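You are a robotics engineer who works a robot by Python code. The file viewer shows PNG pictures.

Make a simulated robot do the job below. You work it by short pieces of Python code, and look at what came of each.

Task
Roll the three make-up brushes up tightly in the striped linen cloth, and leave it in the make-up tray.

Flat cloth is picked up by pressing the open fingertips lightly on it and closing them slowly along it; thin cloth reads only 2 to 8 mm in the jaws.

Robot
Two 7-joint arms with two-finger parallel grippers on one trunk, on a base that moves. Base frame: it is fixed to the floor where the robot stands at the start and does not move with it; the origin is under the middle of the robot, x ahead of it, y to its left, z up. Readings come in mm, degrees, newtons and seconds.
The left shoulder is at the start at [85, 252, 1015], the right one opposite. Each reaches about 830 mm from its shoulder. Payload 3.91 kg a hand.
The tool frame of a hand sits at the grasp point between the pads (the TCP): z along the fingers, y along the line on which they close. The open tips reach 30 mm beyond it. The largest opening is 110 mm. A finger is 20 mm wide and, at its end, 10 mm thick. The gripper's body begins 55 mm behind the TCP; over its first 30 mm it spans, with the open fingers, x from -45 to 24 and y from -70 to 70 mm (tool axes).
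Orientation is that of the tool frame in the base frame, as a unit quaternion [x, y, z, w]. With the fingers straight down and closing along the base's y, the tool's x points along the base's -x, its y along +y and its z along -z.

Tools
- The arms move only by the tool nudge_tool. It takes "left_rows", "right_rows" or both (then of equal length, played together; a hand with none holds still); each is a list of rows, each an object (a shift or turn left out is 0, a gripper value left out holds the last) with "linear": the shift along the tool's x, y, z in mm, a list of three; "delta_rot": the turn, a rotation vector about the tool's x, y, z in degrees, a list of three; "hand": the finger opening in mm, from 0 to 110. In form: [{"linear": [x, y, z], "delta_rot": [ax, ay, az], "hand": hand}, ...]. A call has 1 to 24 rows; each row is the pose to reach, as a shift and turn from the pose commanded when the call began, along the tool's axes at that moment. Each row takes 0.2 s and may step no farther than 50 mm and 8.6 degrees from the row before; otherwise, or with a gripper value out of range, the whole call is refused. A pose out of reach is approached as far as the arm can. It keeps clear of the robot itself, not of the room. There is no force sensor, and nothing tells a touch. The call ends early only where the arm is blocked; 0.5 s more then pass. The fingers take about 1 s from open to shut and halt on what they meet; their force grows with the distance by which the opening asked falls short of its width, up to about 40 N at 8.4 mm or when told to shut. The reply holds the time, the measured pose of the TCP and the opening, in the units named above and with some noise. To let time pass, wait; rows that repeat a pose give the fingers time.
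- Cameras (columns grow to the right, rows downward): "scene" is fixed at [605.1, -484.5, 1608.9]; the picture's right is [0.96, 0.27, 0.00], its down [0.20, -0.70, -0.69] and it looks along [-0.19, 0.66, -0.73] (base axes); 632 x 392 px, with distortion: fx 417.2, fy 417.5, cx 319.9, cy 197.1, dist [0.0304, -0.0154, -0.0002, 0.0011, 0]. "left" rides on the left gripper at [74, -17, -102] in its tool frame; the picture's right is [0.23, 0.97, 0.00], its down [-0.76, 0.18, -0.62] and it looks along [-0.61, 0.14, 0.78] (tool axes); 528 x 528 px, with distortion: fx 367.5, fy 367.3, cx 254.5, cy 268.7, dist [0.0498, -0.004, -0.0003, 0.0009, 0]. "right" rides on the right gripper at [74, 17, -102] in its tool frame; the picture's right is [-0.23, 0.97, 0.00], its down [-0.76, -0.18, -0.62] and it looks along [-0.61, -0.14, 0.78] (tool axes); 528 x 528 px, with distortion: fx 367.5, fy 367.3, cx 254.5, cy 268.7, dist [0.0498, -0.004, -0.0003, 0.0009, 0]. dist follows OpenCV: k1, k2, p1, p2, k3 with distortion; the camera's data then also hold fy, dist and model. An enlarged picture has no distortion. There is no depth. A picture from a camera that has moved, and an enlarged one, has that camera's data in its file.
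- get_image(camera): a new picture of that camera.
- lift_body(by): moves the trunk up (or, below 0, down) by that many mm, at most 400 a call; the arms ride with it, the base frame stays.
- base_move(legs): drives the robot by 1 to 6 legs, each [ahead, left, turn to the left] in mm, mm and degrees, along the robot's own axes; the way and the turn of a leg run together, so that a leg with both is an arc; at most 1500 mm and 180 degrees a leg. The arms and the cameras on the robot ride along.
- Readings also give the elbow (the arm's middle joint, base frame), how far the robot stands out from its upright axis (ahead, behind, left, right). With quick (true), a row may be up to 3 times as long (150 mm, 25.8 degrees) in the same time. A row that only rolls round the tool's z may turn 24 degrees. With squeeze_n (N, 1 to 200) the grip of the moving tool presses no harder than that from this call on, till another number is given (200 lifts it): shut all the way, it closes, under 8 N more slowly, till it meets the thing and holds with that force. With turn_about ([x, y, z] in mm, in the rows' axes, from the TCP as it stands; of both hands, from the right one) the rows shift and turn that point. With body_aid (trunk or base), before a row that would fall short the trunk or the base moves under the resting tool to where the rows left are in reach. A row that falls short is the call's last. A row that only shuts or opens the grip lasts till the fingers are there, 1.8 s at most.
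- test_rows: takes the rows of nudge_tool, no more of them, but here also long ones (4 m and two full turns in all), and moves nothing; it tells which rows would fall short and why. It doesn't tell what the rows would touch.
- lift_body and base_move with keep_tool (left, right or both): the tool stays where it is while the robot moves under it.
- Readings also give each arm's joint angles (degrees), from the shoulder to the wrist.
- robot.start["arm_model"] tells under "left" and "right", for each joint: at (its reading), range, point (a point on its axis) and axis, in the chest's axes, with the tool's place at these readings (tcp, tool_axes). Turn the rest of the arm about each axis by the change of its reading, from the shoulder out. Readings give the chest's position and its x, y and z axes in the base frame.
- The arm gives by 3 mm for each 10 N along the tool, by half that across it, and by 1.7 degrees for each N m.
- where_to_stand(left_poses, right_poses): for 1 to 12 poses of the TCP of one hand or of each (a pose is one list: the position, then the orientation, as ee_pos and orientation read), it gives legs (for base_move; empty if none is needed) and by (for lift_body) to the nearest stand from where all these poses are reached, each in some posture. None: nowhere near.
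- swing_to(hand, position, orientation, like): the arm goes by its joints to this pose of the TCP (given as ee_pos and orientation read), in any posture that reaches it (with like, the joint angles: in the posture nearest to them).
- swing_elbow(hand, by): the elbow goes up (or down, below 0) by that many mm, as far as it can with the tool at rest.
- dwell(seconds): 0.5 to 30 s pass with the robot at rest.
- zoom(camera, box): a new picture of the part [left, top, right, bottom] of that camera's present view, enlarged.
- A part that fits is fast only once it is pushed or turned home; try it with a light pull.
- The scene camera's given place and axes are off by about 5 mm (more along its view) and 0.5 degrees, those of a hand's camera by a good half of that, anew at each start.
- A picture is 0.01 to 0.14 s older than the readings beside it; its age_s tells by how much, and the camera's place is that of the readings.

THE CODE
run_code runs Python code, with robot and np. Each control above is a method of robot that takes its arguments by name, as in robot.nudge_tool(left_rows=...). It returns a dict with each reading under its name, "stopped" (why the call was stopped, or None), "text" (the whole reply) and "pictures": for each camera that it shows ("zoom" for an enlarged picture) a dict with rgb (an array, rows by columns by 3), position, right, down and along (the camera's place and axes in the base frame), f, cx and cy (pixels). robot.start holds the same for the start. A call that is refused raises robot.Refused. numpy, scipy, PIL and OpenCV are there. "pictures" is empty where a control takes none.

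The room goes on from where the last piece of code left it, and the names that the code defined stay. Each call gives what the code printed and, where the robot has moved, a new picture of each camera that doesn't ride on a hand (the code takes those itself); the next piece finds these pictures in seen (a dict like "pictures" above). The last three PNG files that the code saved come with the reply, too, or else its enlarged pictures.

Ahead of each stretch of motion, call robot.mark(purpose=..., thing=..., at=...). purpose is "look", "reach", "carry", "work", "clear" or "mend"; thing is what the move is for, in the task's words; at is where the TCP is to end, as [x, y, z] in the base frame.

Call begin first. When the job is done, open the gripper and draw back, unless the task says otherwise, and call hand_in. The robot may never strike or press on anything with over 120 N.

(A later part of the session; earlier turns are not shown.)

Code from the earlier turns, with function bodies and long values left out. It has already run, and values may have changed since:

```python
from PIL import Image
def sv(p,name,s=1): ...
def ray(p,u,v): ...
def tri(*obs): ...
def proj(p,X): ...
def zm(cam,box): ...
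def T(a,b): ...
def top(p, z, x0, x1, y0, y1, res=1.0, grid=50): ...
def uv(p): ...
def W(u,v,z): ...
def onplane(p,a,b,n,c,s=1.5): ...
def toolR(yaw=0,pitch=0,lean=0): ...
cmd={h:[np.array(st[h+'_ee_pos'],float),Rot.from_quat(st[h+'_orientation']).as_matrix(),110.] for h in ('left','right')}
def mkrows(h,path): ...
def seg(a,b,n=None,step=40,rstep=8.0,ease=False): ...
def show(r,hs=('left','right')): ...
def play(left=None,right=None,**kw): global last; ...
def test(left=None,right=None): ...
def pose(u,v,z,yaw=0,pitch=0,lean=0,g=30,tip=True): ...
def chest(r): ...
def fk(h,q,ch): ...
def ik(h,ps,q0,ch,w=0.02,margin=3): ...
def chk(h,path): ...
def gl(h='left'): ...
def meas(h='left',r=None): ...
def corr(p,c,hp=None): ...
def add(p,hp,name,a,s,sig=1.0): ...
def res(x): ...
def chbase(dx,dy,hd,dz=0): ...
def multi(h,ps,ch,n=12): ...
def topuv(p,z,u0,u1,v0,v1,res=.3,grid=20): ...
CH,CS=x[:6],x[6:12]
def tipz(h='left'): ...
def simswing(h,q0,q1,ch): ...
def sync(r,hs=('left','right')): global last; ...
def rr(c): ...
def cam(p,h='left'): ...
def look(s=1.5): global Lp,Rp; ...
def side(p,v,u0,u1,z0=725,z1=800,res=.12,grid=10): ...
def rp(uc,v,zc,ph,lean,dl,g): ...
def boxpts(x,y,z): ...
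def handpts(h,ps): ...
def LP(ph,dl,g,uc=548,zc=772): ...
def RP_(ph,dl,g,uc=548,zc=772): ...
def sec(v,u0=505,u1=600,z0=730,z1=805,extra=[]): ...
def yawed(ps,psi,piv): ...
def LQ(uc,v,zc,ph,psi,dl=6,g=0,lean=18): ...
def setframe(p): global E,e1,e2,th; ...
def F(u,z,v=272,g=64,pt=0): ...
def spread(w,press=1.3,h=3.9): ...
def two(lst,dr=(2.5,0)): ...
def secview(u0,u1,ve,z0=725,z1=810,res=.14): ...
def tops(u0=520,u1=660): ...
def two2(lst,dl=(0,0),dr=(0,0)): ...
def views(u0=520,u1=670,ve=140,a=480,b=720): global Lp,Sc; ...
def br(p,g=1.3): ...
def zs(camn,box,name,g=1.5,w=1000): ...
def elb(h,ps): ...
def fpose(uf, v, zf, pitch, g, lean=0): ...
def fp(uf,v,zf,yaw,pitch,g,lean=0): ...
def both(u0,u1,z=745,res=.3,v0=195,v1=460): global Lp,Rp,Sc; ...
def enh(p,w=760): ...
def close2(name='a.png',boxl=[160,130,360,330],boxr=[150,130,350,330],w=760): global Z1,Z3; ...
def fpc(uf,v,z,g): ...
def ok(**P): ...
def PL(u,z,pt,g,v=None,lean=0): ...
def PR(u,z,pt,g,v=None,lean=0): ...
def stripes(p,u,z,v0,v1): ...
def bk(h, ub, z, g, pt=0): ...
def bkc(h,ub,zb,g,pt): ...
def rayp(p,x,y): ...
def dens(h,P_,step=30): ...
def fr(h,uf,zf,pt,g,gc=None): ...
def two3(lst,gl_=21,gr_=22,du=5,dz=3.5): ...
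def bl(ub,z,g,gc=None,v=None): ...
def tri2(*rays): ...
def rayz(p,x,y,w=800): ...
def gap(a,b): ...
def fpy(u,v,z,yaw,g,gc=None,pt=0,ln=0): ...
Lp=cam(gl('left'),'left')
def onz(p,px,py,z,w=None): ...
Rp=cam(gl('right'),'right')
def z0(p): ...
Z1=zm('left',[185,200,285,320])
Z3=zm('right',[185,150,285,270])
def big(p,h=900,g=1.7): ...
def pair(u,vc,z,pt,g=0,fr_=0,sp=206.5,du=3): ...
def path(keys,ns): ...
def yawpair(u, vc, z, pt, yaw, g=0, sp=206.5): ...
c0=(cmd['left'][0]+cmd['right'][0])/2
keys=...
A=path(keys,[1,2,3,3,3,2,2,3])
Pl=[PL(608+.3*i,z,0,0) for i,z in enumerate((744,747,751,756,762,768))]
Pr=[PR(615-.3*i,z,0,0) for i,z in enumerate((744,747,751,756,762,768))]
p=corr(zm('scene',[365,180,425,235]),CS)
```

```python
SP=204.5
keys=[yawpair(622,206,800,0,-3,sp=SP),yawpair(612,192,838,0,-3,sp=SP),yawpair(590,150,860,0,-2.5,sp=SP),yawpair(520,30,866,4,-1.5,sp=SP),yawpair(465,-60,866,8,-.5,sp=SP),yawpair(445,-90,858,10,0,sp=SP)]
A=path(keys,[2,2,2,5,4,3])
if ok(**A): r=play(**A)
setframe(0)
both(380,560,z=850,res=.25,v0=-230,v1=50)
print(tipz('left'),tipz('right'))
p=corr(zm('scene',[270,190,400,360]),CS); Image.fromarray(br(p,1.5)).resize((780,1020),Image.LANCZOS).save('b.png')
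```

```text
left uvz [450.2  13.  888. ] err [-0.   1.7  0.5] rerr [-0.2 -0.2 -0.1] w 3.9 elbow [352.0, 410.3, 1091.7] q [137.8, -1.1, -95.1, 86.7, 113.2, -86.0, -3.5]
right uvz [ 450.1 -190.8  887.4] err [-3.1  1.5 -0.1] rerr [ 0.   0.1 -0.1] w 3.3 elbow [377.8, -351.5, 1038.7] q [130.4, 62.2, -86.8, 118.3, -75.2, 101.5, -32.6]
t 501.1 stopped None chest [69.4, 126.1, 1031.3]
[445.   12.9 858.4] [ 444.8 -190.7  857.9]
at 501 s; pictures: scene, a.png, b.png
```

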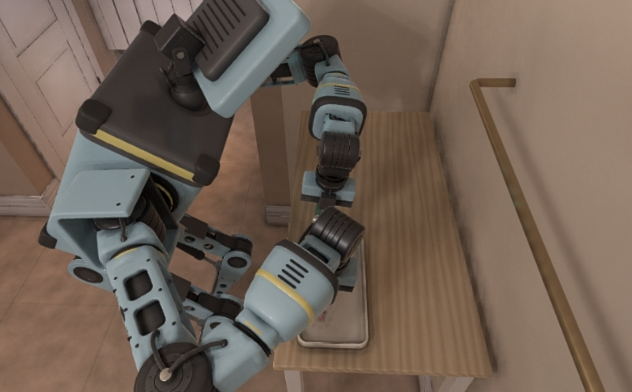

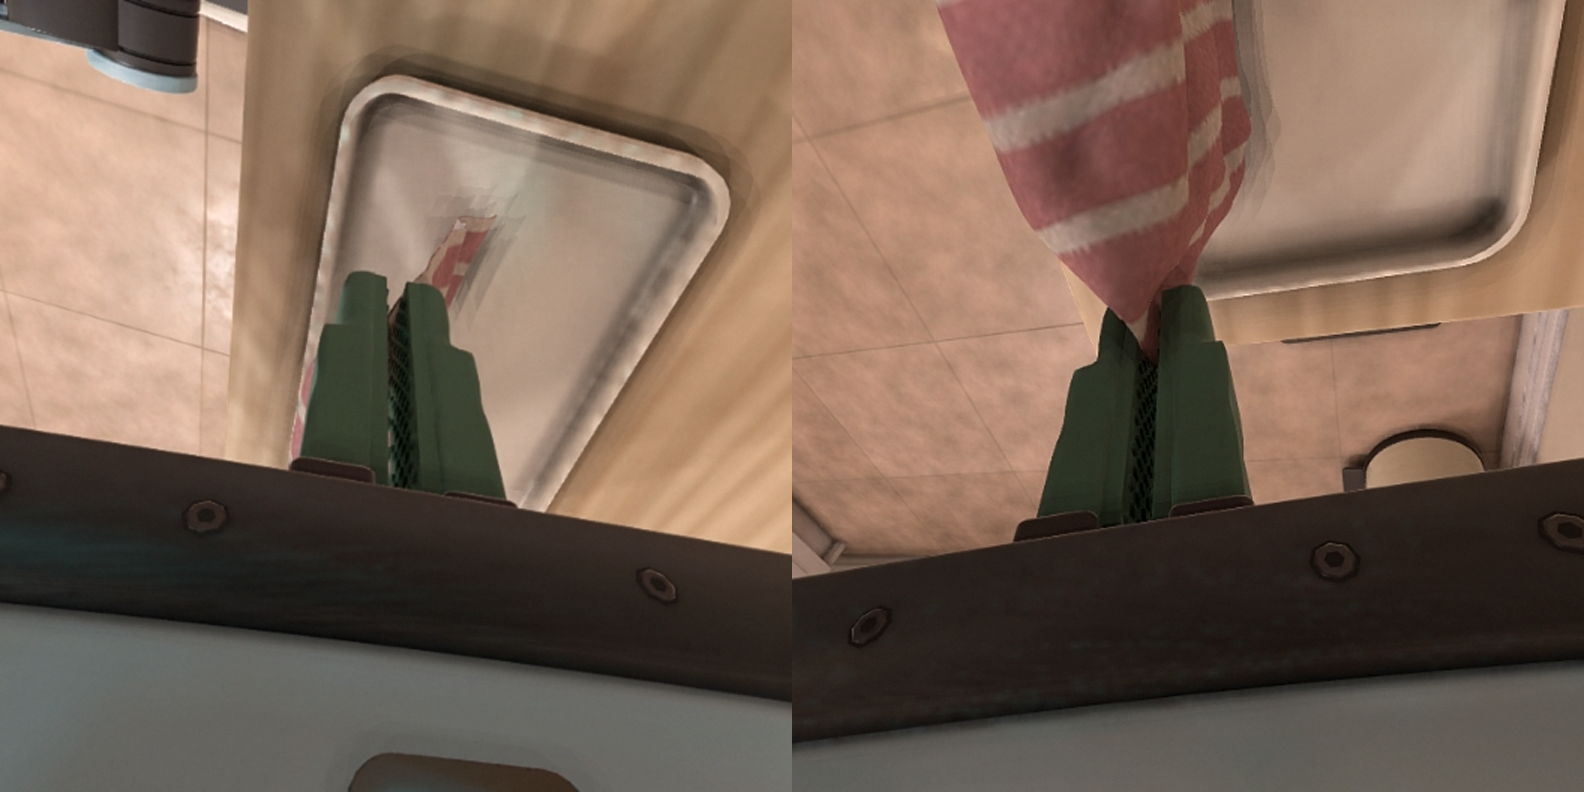

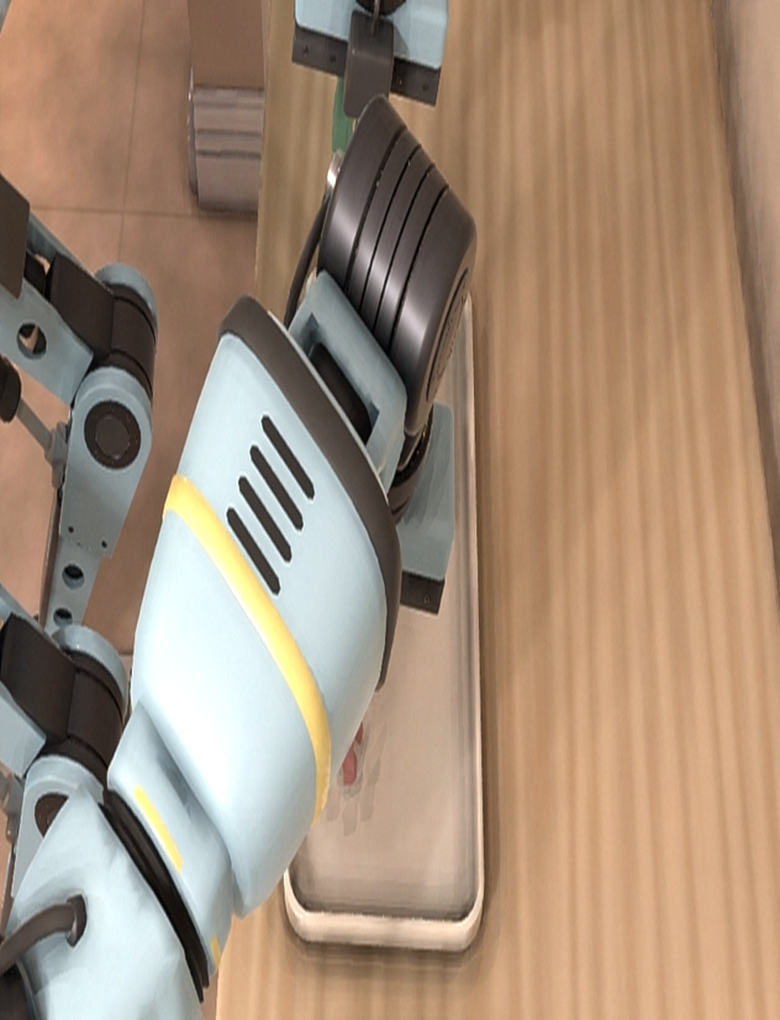

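```python
K=lambda u,z,pt,g=0,v=-90: yawpair(u,v,z,pt,0,g,sp=SP)
keys=[K(405,856,10),K(384,846,10),K(382,834,10),K(400,827,8),K(425,819,5),K(452,806,0),K(476,790,-8),K(492,777,-16)]
A=path(keys,[2,2,1,2,2,2,2,2])
robot.mark(purpose='carry',thing='rolled cloth with the brushes',at=K(518,755,-46)['left'][0].tolist())
if ok(**A): r=play(**A)
setframe(0)
both(380,580,z=745,res=.25,v0=-230,v1=60)
print(tipz('left'),tipz('right'))
p=corr(zm('scene',[280,240,400,360]),CS); Image.fromarray(br(p,1.5)).resize((900,900),Image.LANCZOS).save('c.png')
```

```text
left uvz [484.8  12.8 806.2] err [1.1 1.6 0.4] rerr [-0.2 -0.   0. ] w 3.4 elbow [355.8, 399.0, 1086.6] q [139.1, -3.3, -107.6, 97.5, 85.6, -72.9, 12.4]
right uvz [ 484.  -191.1  804.9] err [-2.7  1.2 -0.9] rerr [-0.2  0.1  0. ] w 3.3 elbow [352.4, -376.1, 1005.9] q [121.8, 68.4, -91.6, 130.2, -108.0, 79.9, -27.2]
t 504.9 stopped None chest [70.7, 125.9, 1026.4]
[493.1  12.7 777.4] [ 492.2 -191.2  776. ]
at 505 s; pictures: scene, a.png, b.png, c.png
```

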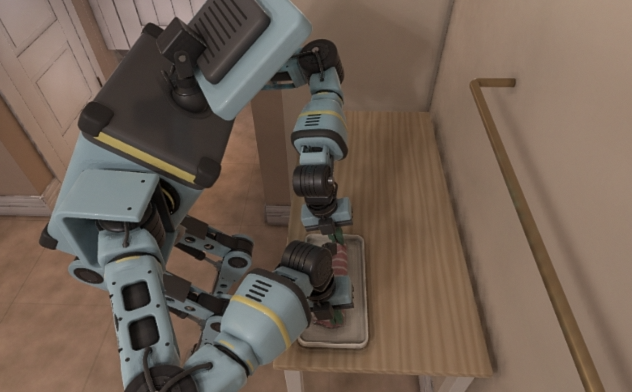

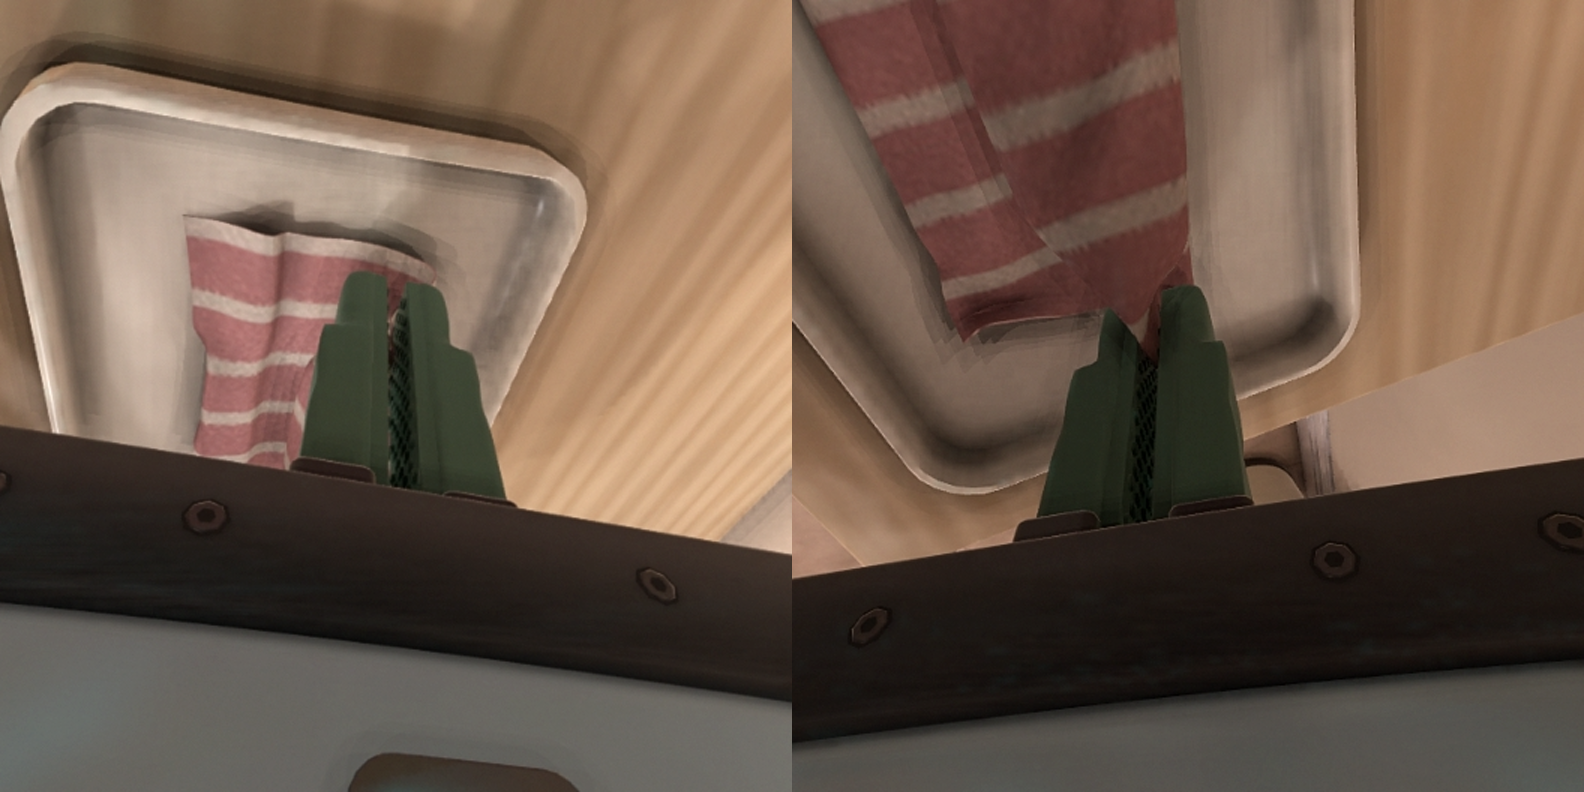

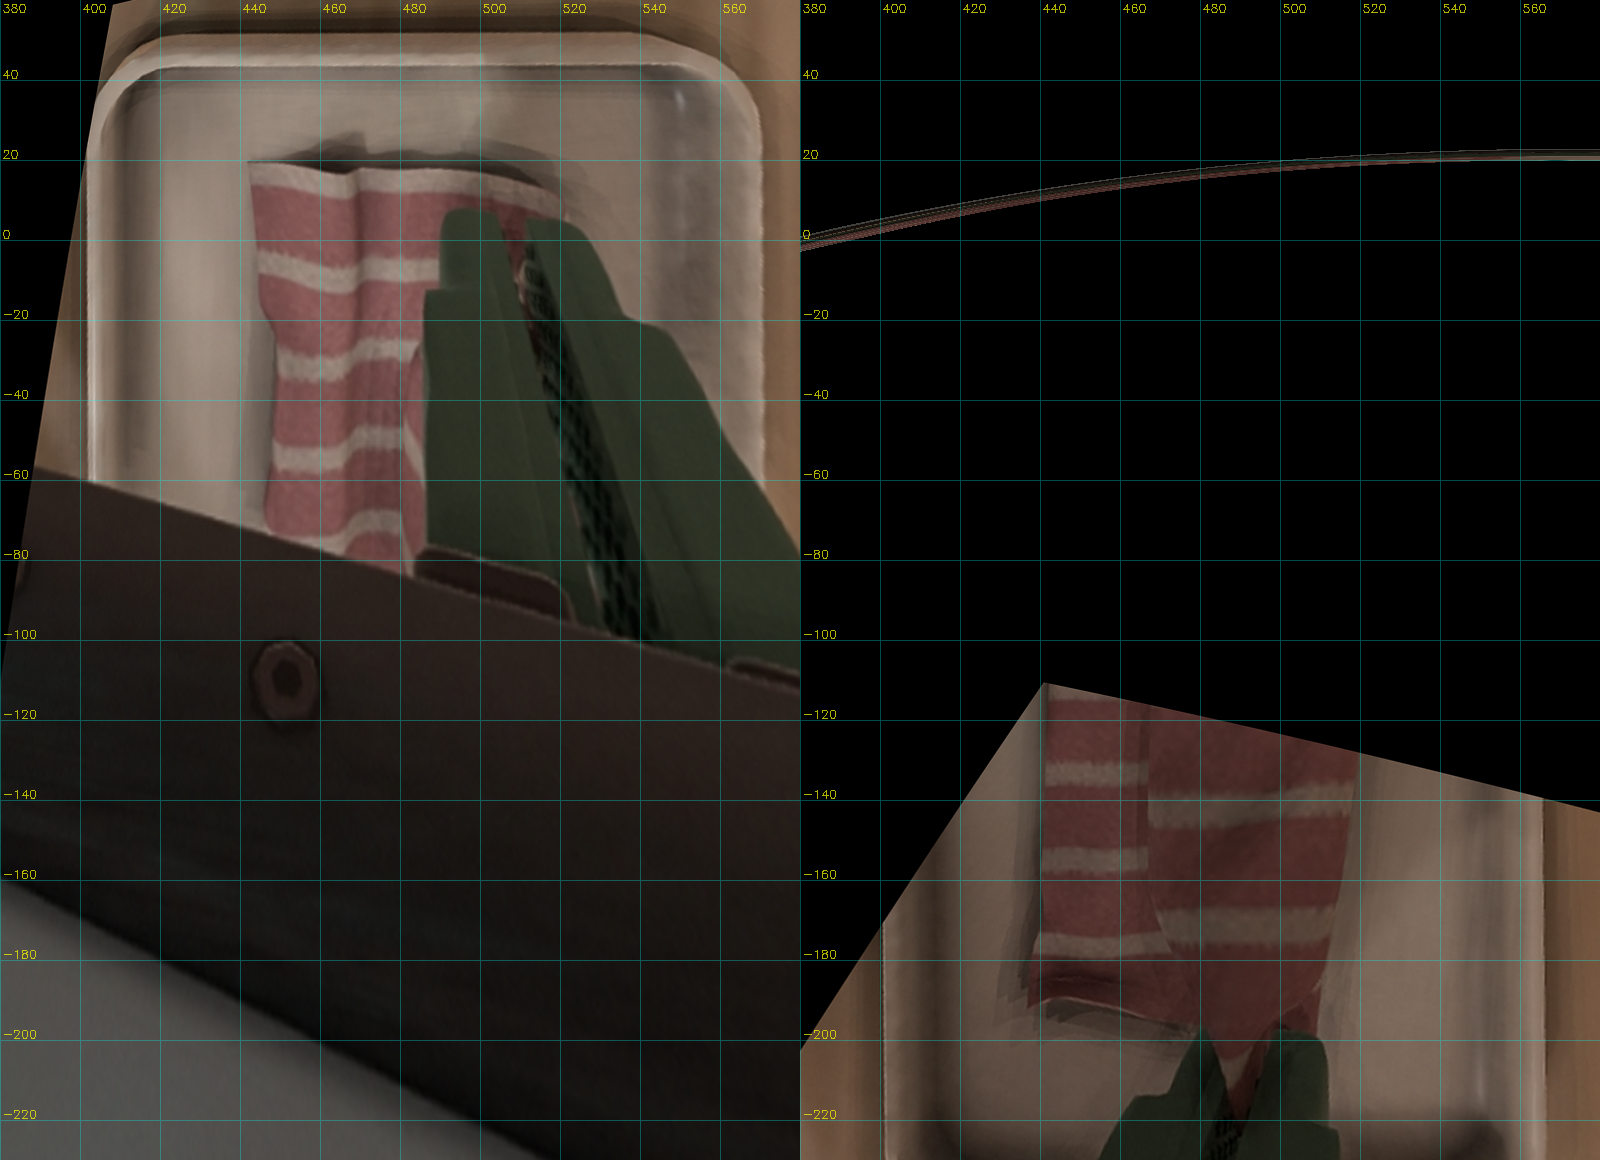

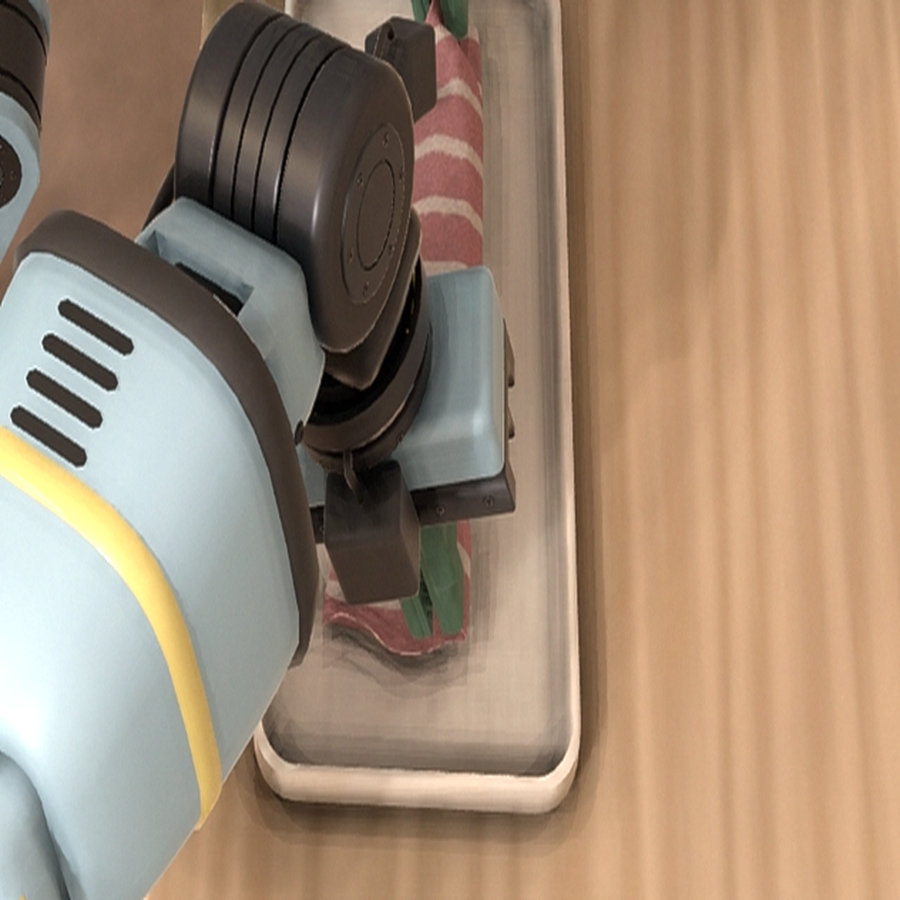

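```python
keys=[K(505,765,-24),K(516,756,-31),K(526,752,-37),K(528,752.5,-43)]
A=path(keys,[2,2,2,2])
if ok(**A): r=play(**A)
setframe(0)
both(400,580,z=750,res=.25,v0=-230,v1=60)
print(tipz('left'),tipz('right'))
p=corr(zm('scene',[290,230,390,350]),CS); Image.fromarray(br(p,1.5)).resize((850,1020),Image.LANCZOS).save('c.png')
```

```text
left uvz [507.8  13.1 775.4] err [0.3 1.9 1. ] rerr [ 0.1  0.2 -0. ] w 3.4 elbow [357.0, 359.0, 1083.7] q [139.4, -10.7, -119.2, 103.2, 56.8, -76.6, 35.7]
right uvz [ 508.5 -191.9  775.2] err [-2.1  0.3  0.8] rerr [ 0.1 -0.3  0. ] w 3.2 elbow [329.3, -388.7, 979.6] q [110.8, 72.5, -97.6, 137.3, -152.0, 65.8, -9.9]
t 506.9 stopped None chest [69.6, 126.7, 1027.5]
[528.2  13.2 753.4] [ 529.1 -191.9  753.4]
at 508 s; pictures: scene, a.png, b.png, c.png
```

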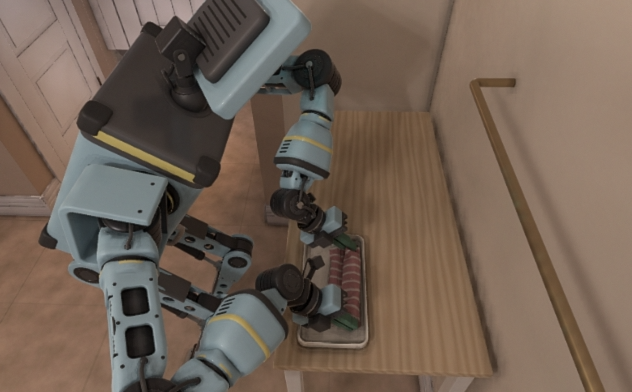

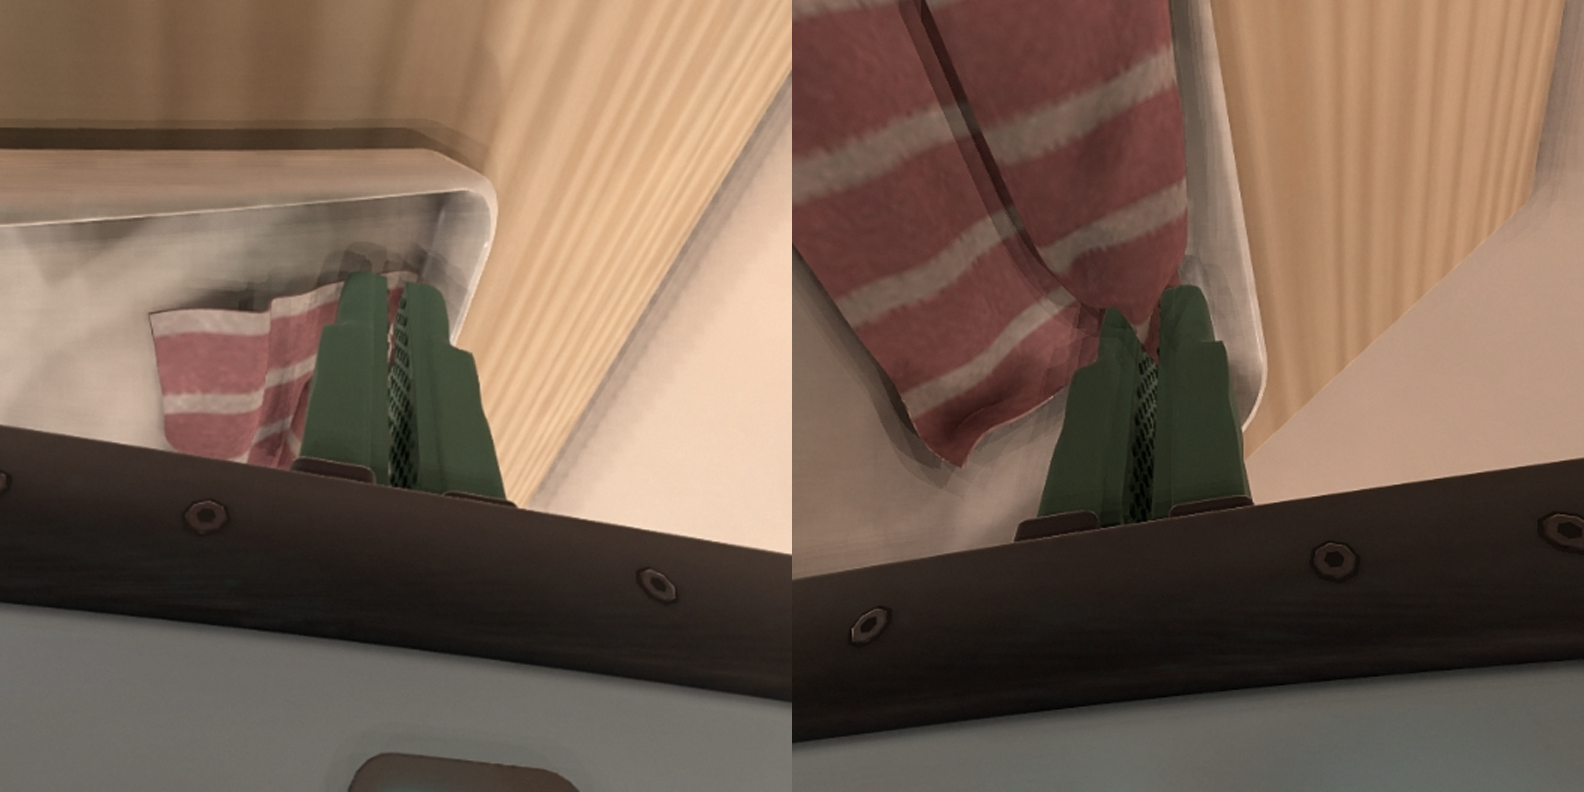

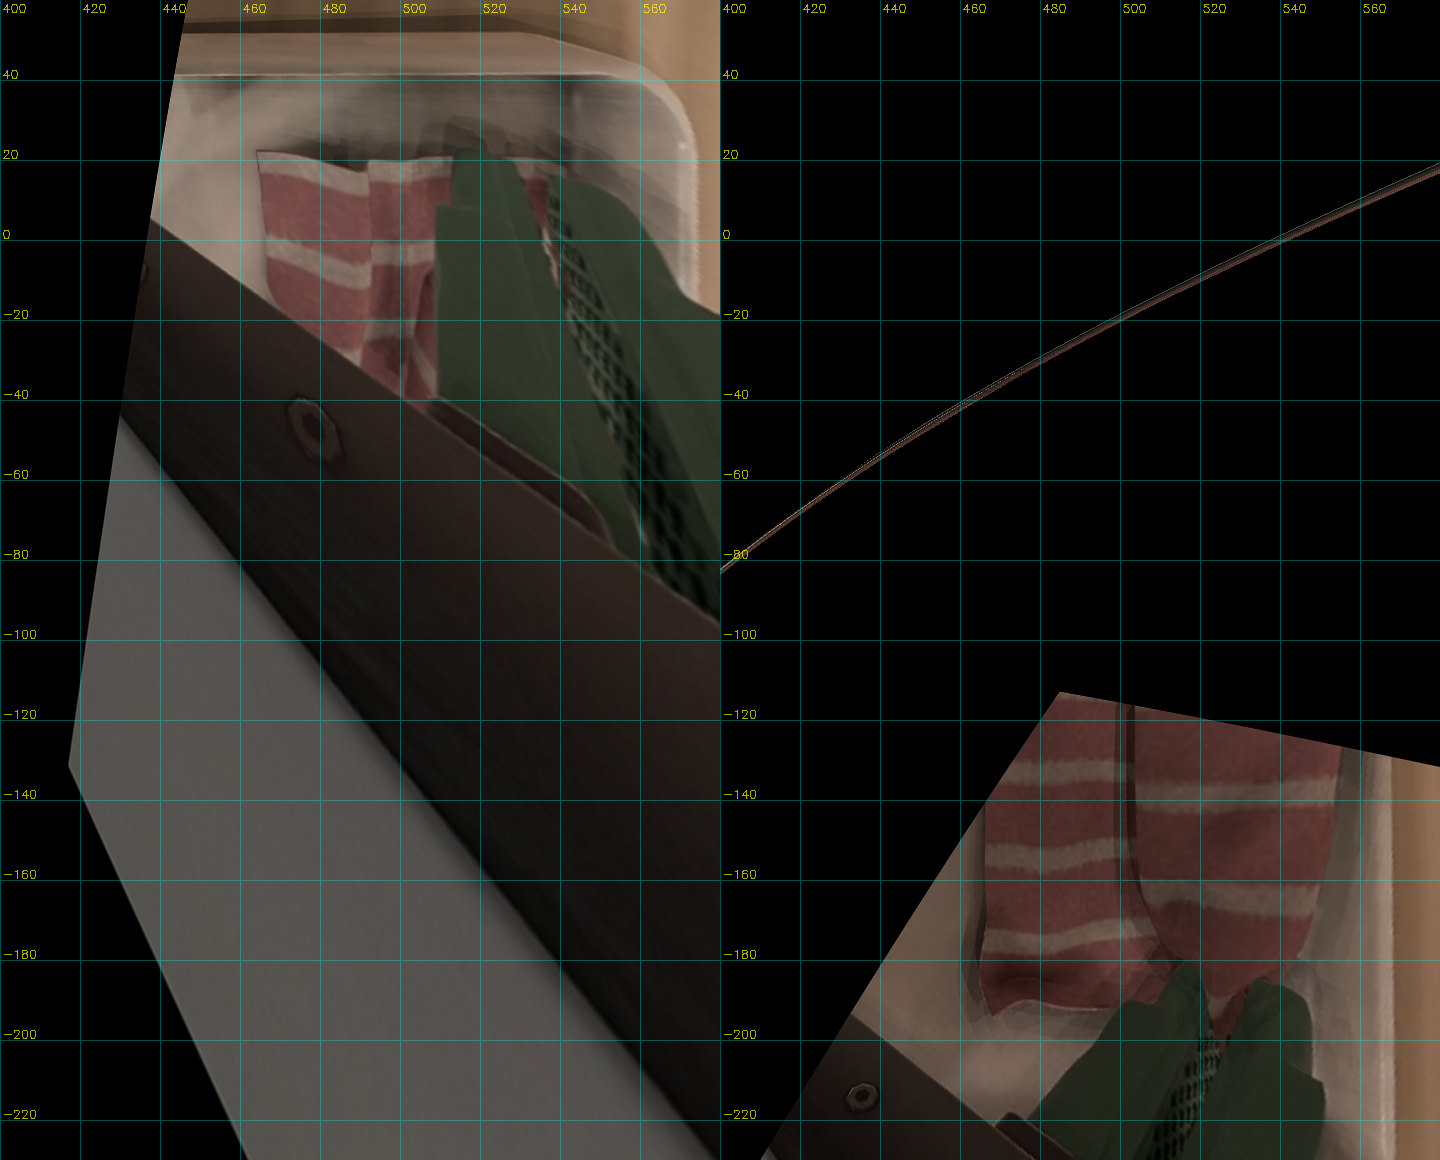

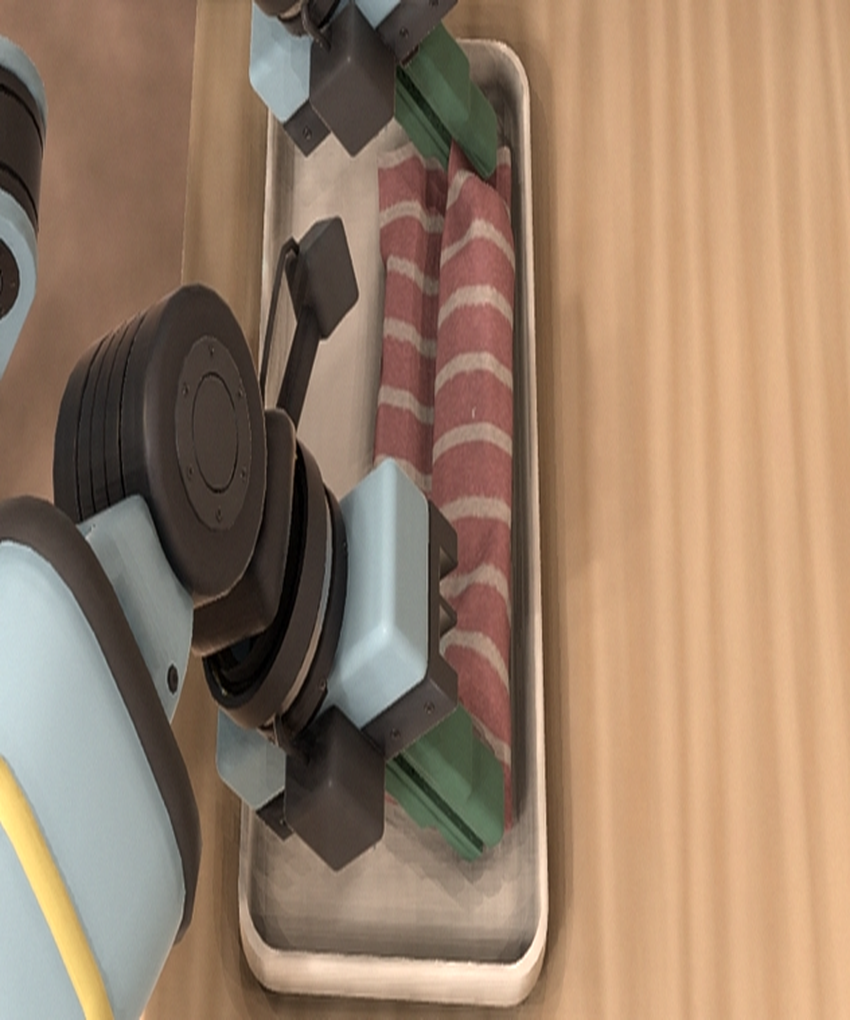

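```python
keys=[K(528,750.6,-43),K(514,750.6,-43),K(500,750.6,-43)]
A=path(keys,[2,3,3])
robot.mark(purpose='carry',thing='rolled cloth with the brushes',at=keys[-1]['left'][0].tolist())
if ok(**A): r=play(**A)
setframe(0)
both(400,580,z=750,res=.25,v0=-230,v1=60)
print(tipz('left'),tipz('right'))
p=corr(zm('scene',[280,230,400,350]),CS); Image.fromarray(br(p,1.5)).resize((1000,1000),Image.LANCZOS).save('c.png')
```

```text
left uvz [480.3  13.4 774.8] err [0.7 2.1 2.3] rerr [-0.1 -0.1  0.1] w 3.5 elbow [360.6, 358.5, 1064.8] q [136.9, -10.6, -116.3, 107.0, 55.0, -82.9, 37.7]
right uvz [ 480.6 -191.2  774.7] err [-1.9  1.1  2.2] rerr [ 0.4 -0.6  0. ] w 3.2 elbow [313.6, -400.9, 981.2] q [109.2, 75.4, -97.9, 142.5, -155.0, 67.6, -8.0]
t 509.6 stopped None chest [69.7, 126.2, 1025.8]
[500.8  13.4 752.9] [ 501.3 -191.   753. ]
at 510 s; pictures: scene, a.png, b.png, c.png
```

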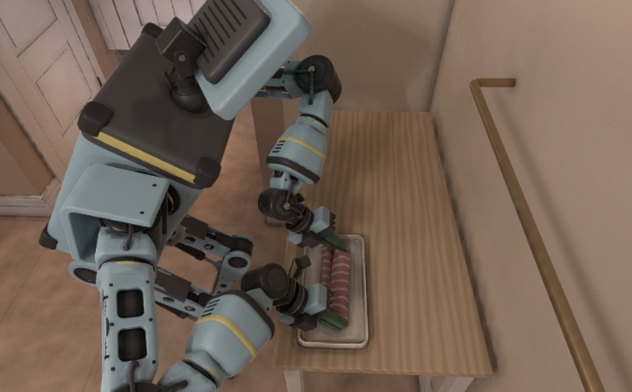

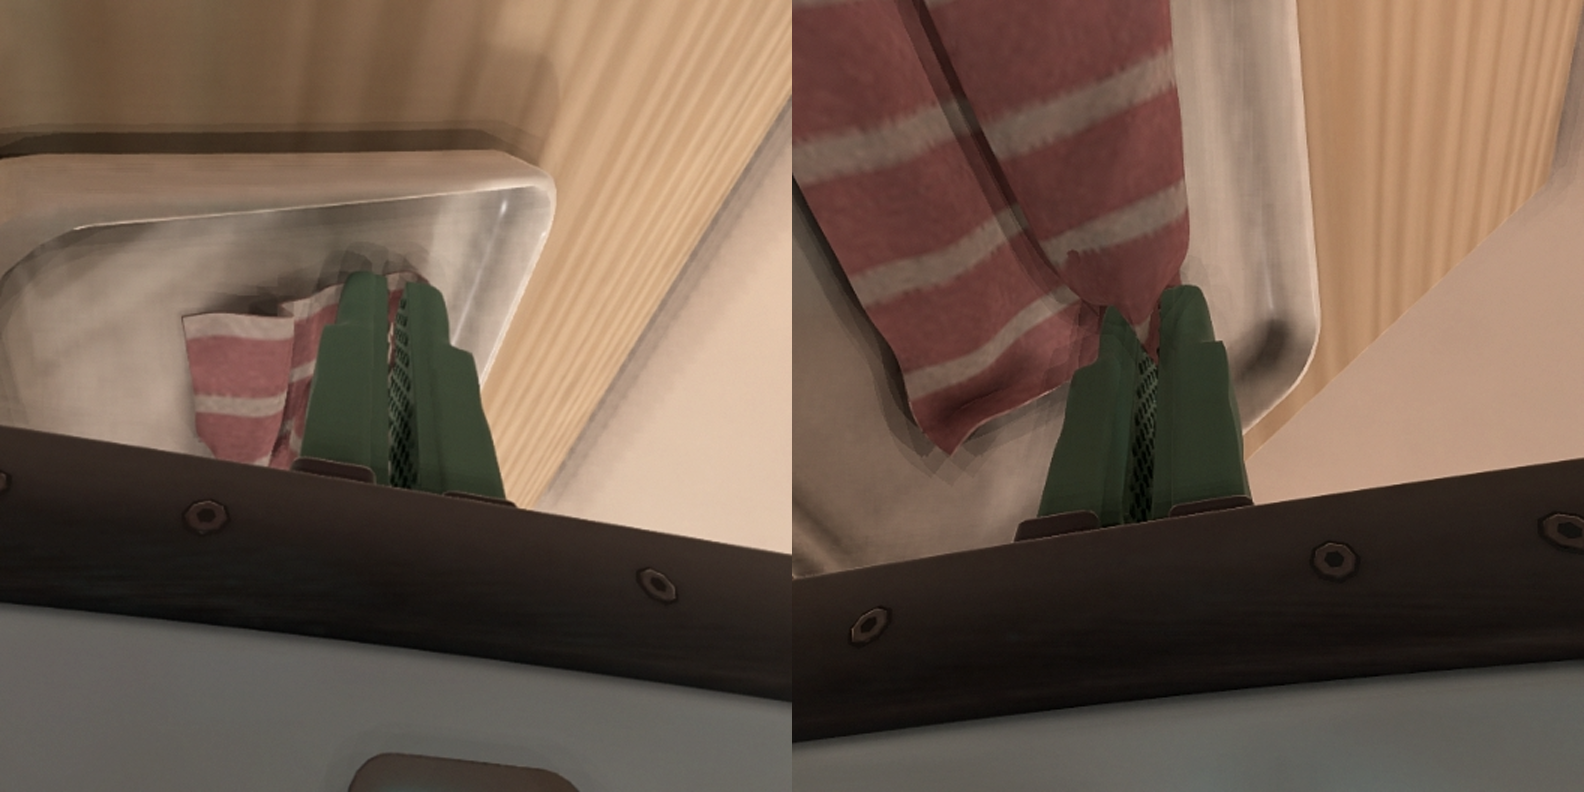

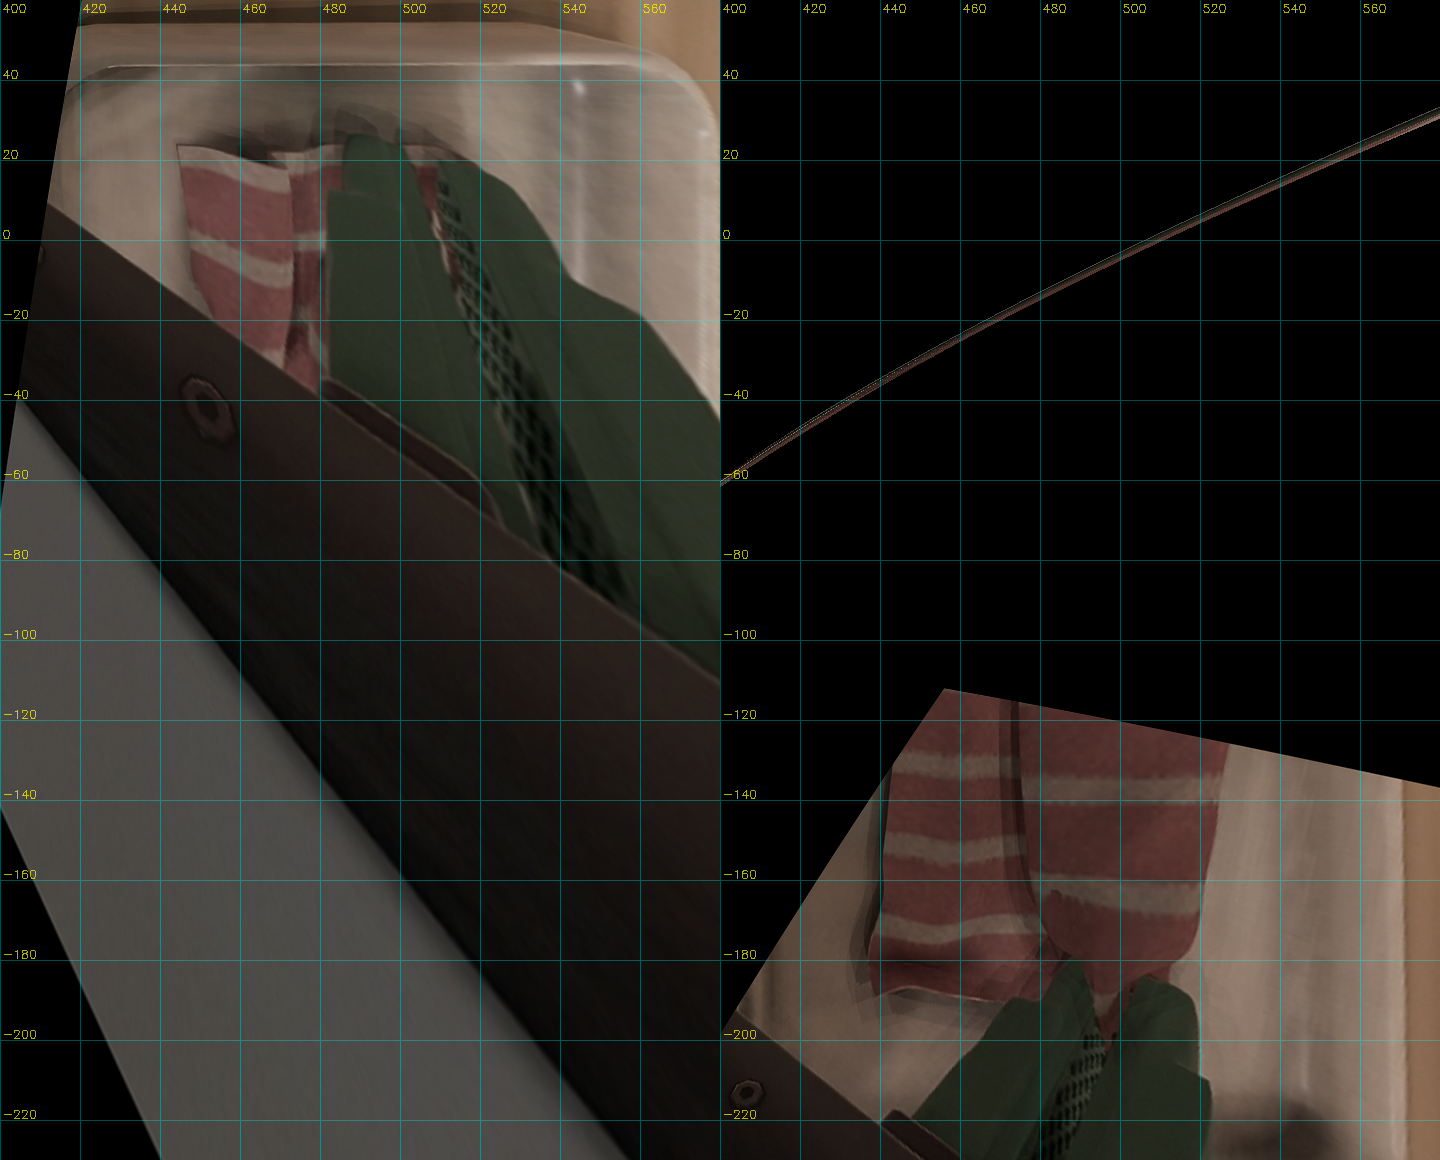

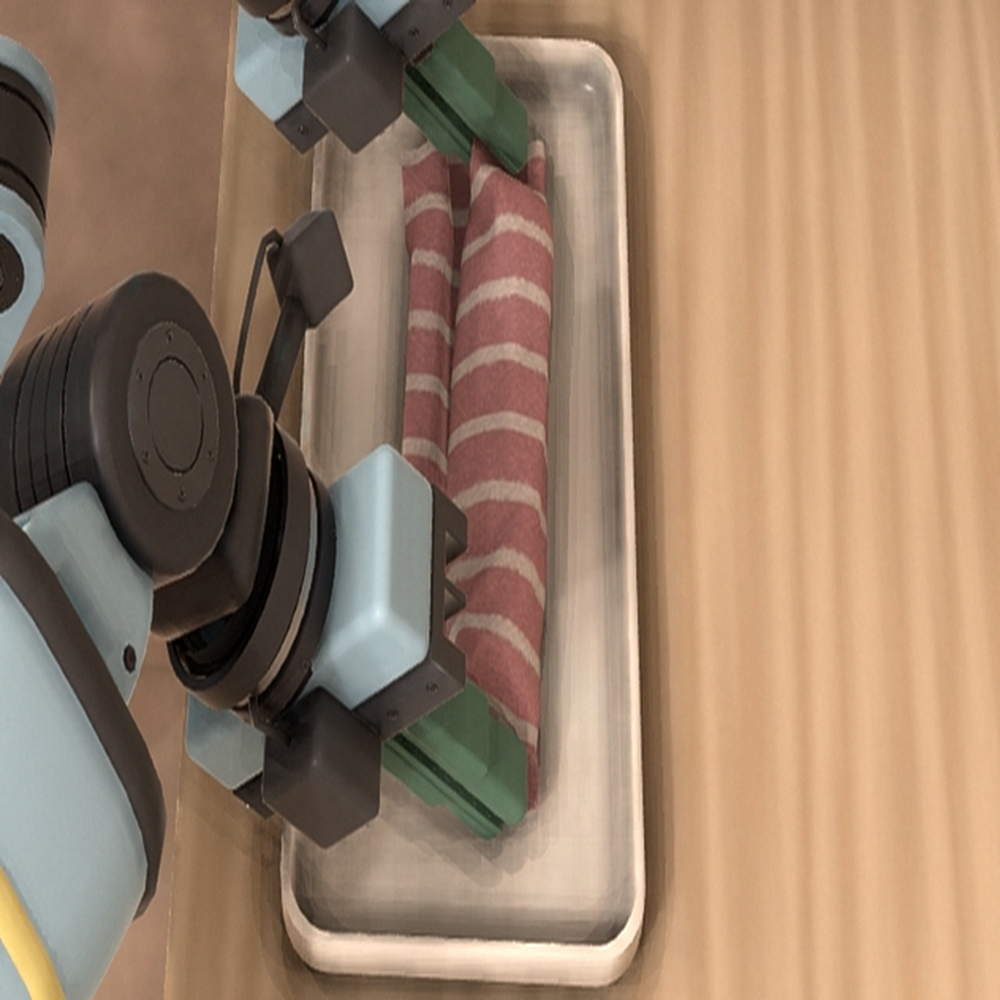

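```python
def K2(u,z,pt,g,out=0,v=-90): return yawpair(u,v,z,pt,0,g,sp=SP+2*out)
robot.mark(purpose='clear',thing='rolled cloth with the brushes',at=K2(505,790,-5,40,6)['left'][0].tolist())
keys=[K2(500,753.5,-43,0),K2(503,757.5,-43,13),K2(503,759,-43,13,6),K2(502,761,-43,13,13),K2(494,776,-40,14,14),K2(494,792,-30,20,12),K2(500,800,-8,40,6)]
A=path(keys,[1,1,1,2,2,2,3])
if ok(**A): r=play(**A)
setframe(0)
both(420,560,z=752,res=.2,v0=-220,v1=50)
close2('b.png',boxl=[130,90,390,350],boxr=[120,70,380,330])
print(tipz('left'),tipz('right'))
p=corr(zm('scene',[280,230,400,350]),CS); Image.fromarray(br(p,1.5)).resize((1000,1000),Image.LANCZOS).save('c.png')
```

```text
left uvz [495.9  17.9 831.6] err [0.1 0.6 1.9] rerr [-0.3  0.  -0. ] w 40.7 elbow [357.3, 417.3, 1070.5] q [135.1, -0.3, -100.1, 91.7, 91.9, -79.7, 2.3]
right uvz [ 494.2 -197.9  829.2] err [-4.6  0.3 -0.5] rerr [-0.1  0.2  0.1] w 39.9 elbow [366.4, -364.5, 1016.4] q [124.5, 65.1, -89.1, 122.1, -96.4, 86.2, -33.5]
t 512.7 stopped None chest [70.3, 124.4, 1025.7]
[500.1  17.7 801.9] [ 498.3 -198.   799.5]
at 513 s; pictures: scene, a.png, b.png, c.png
```

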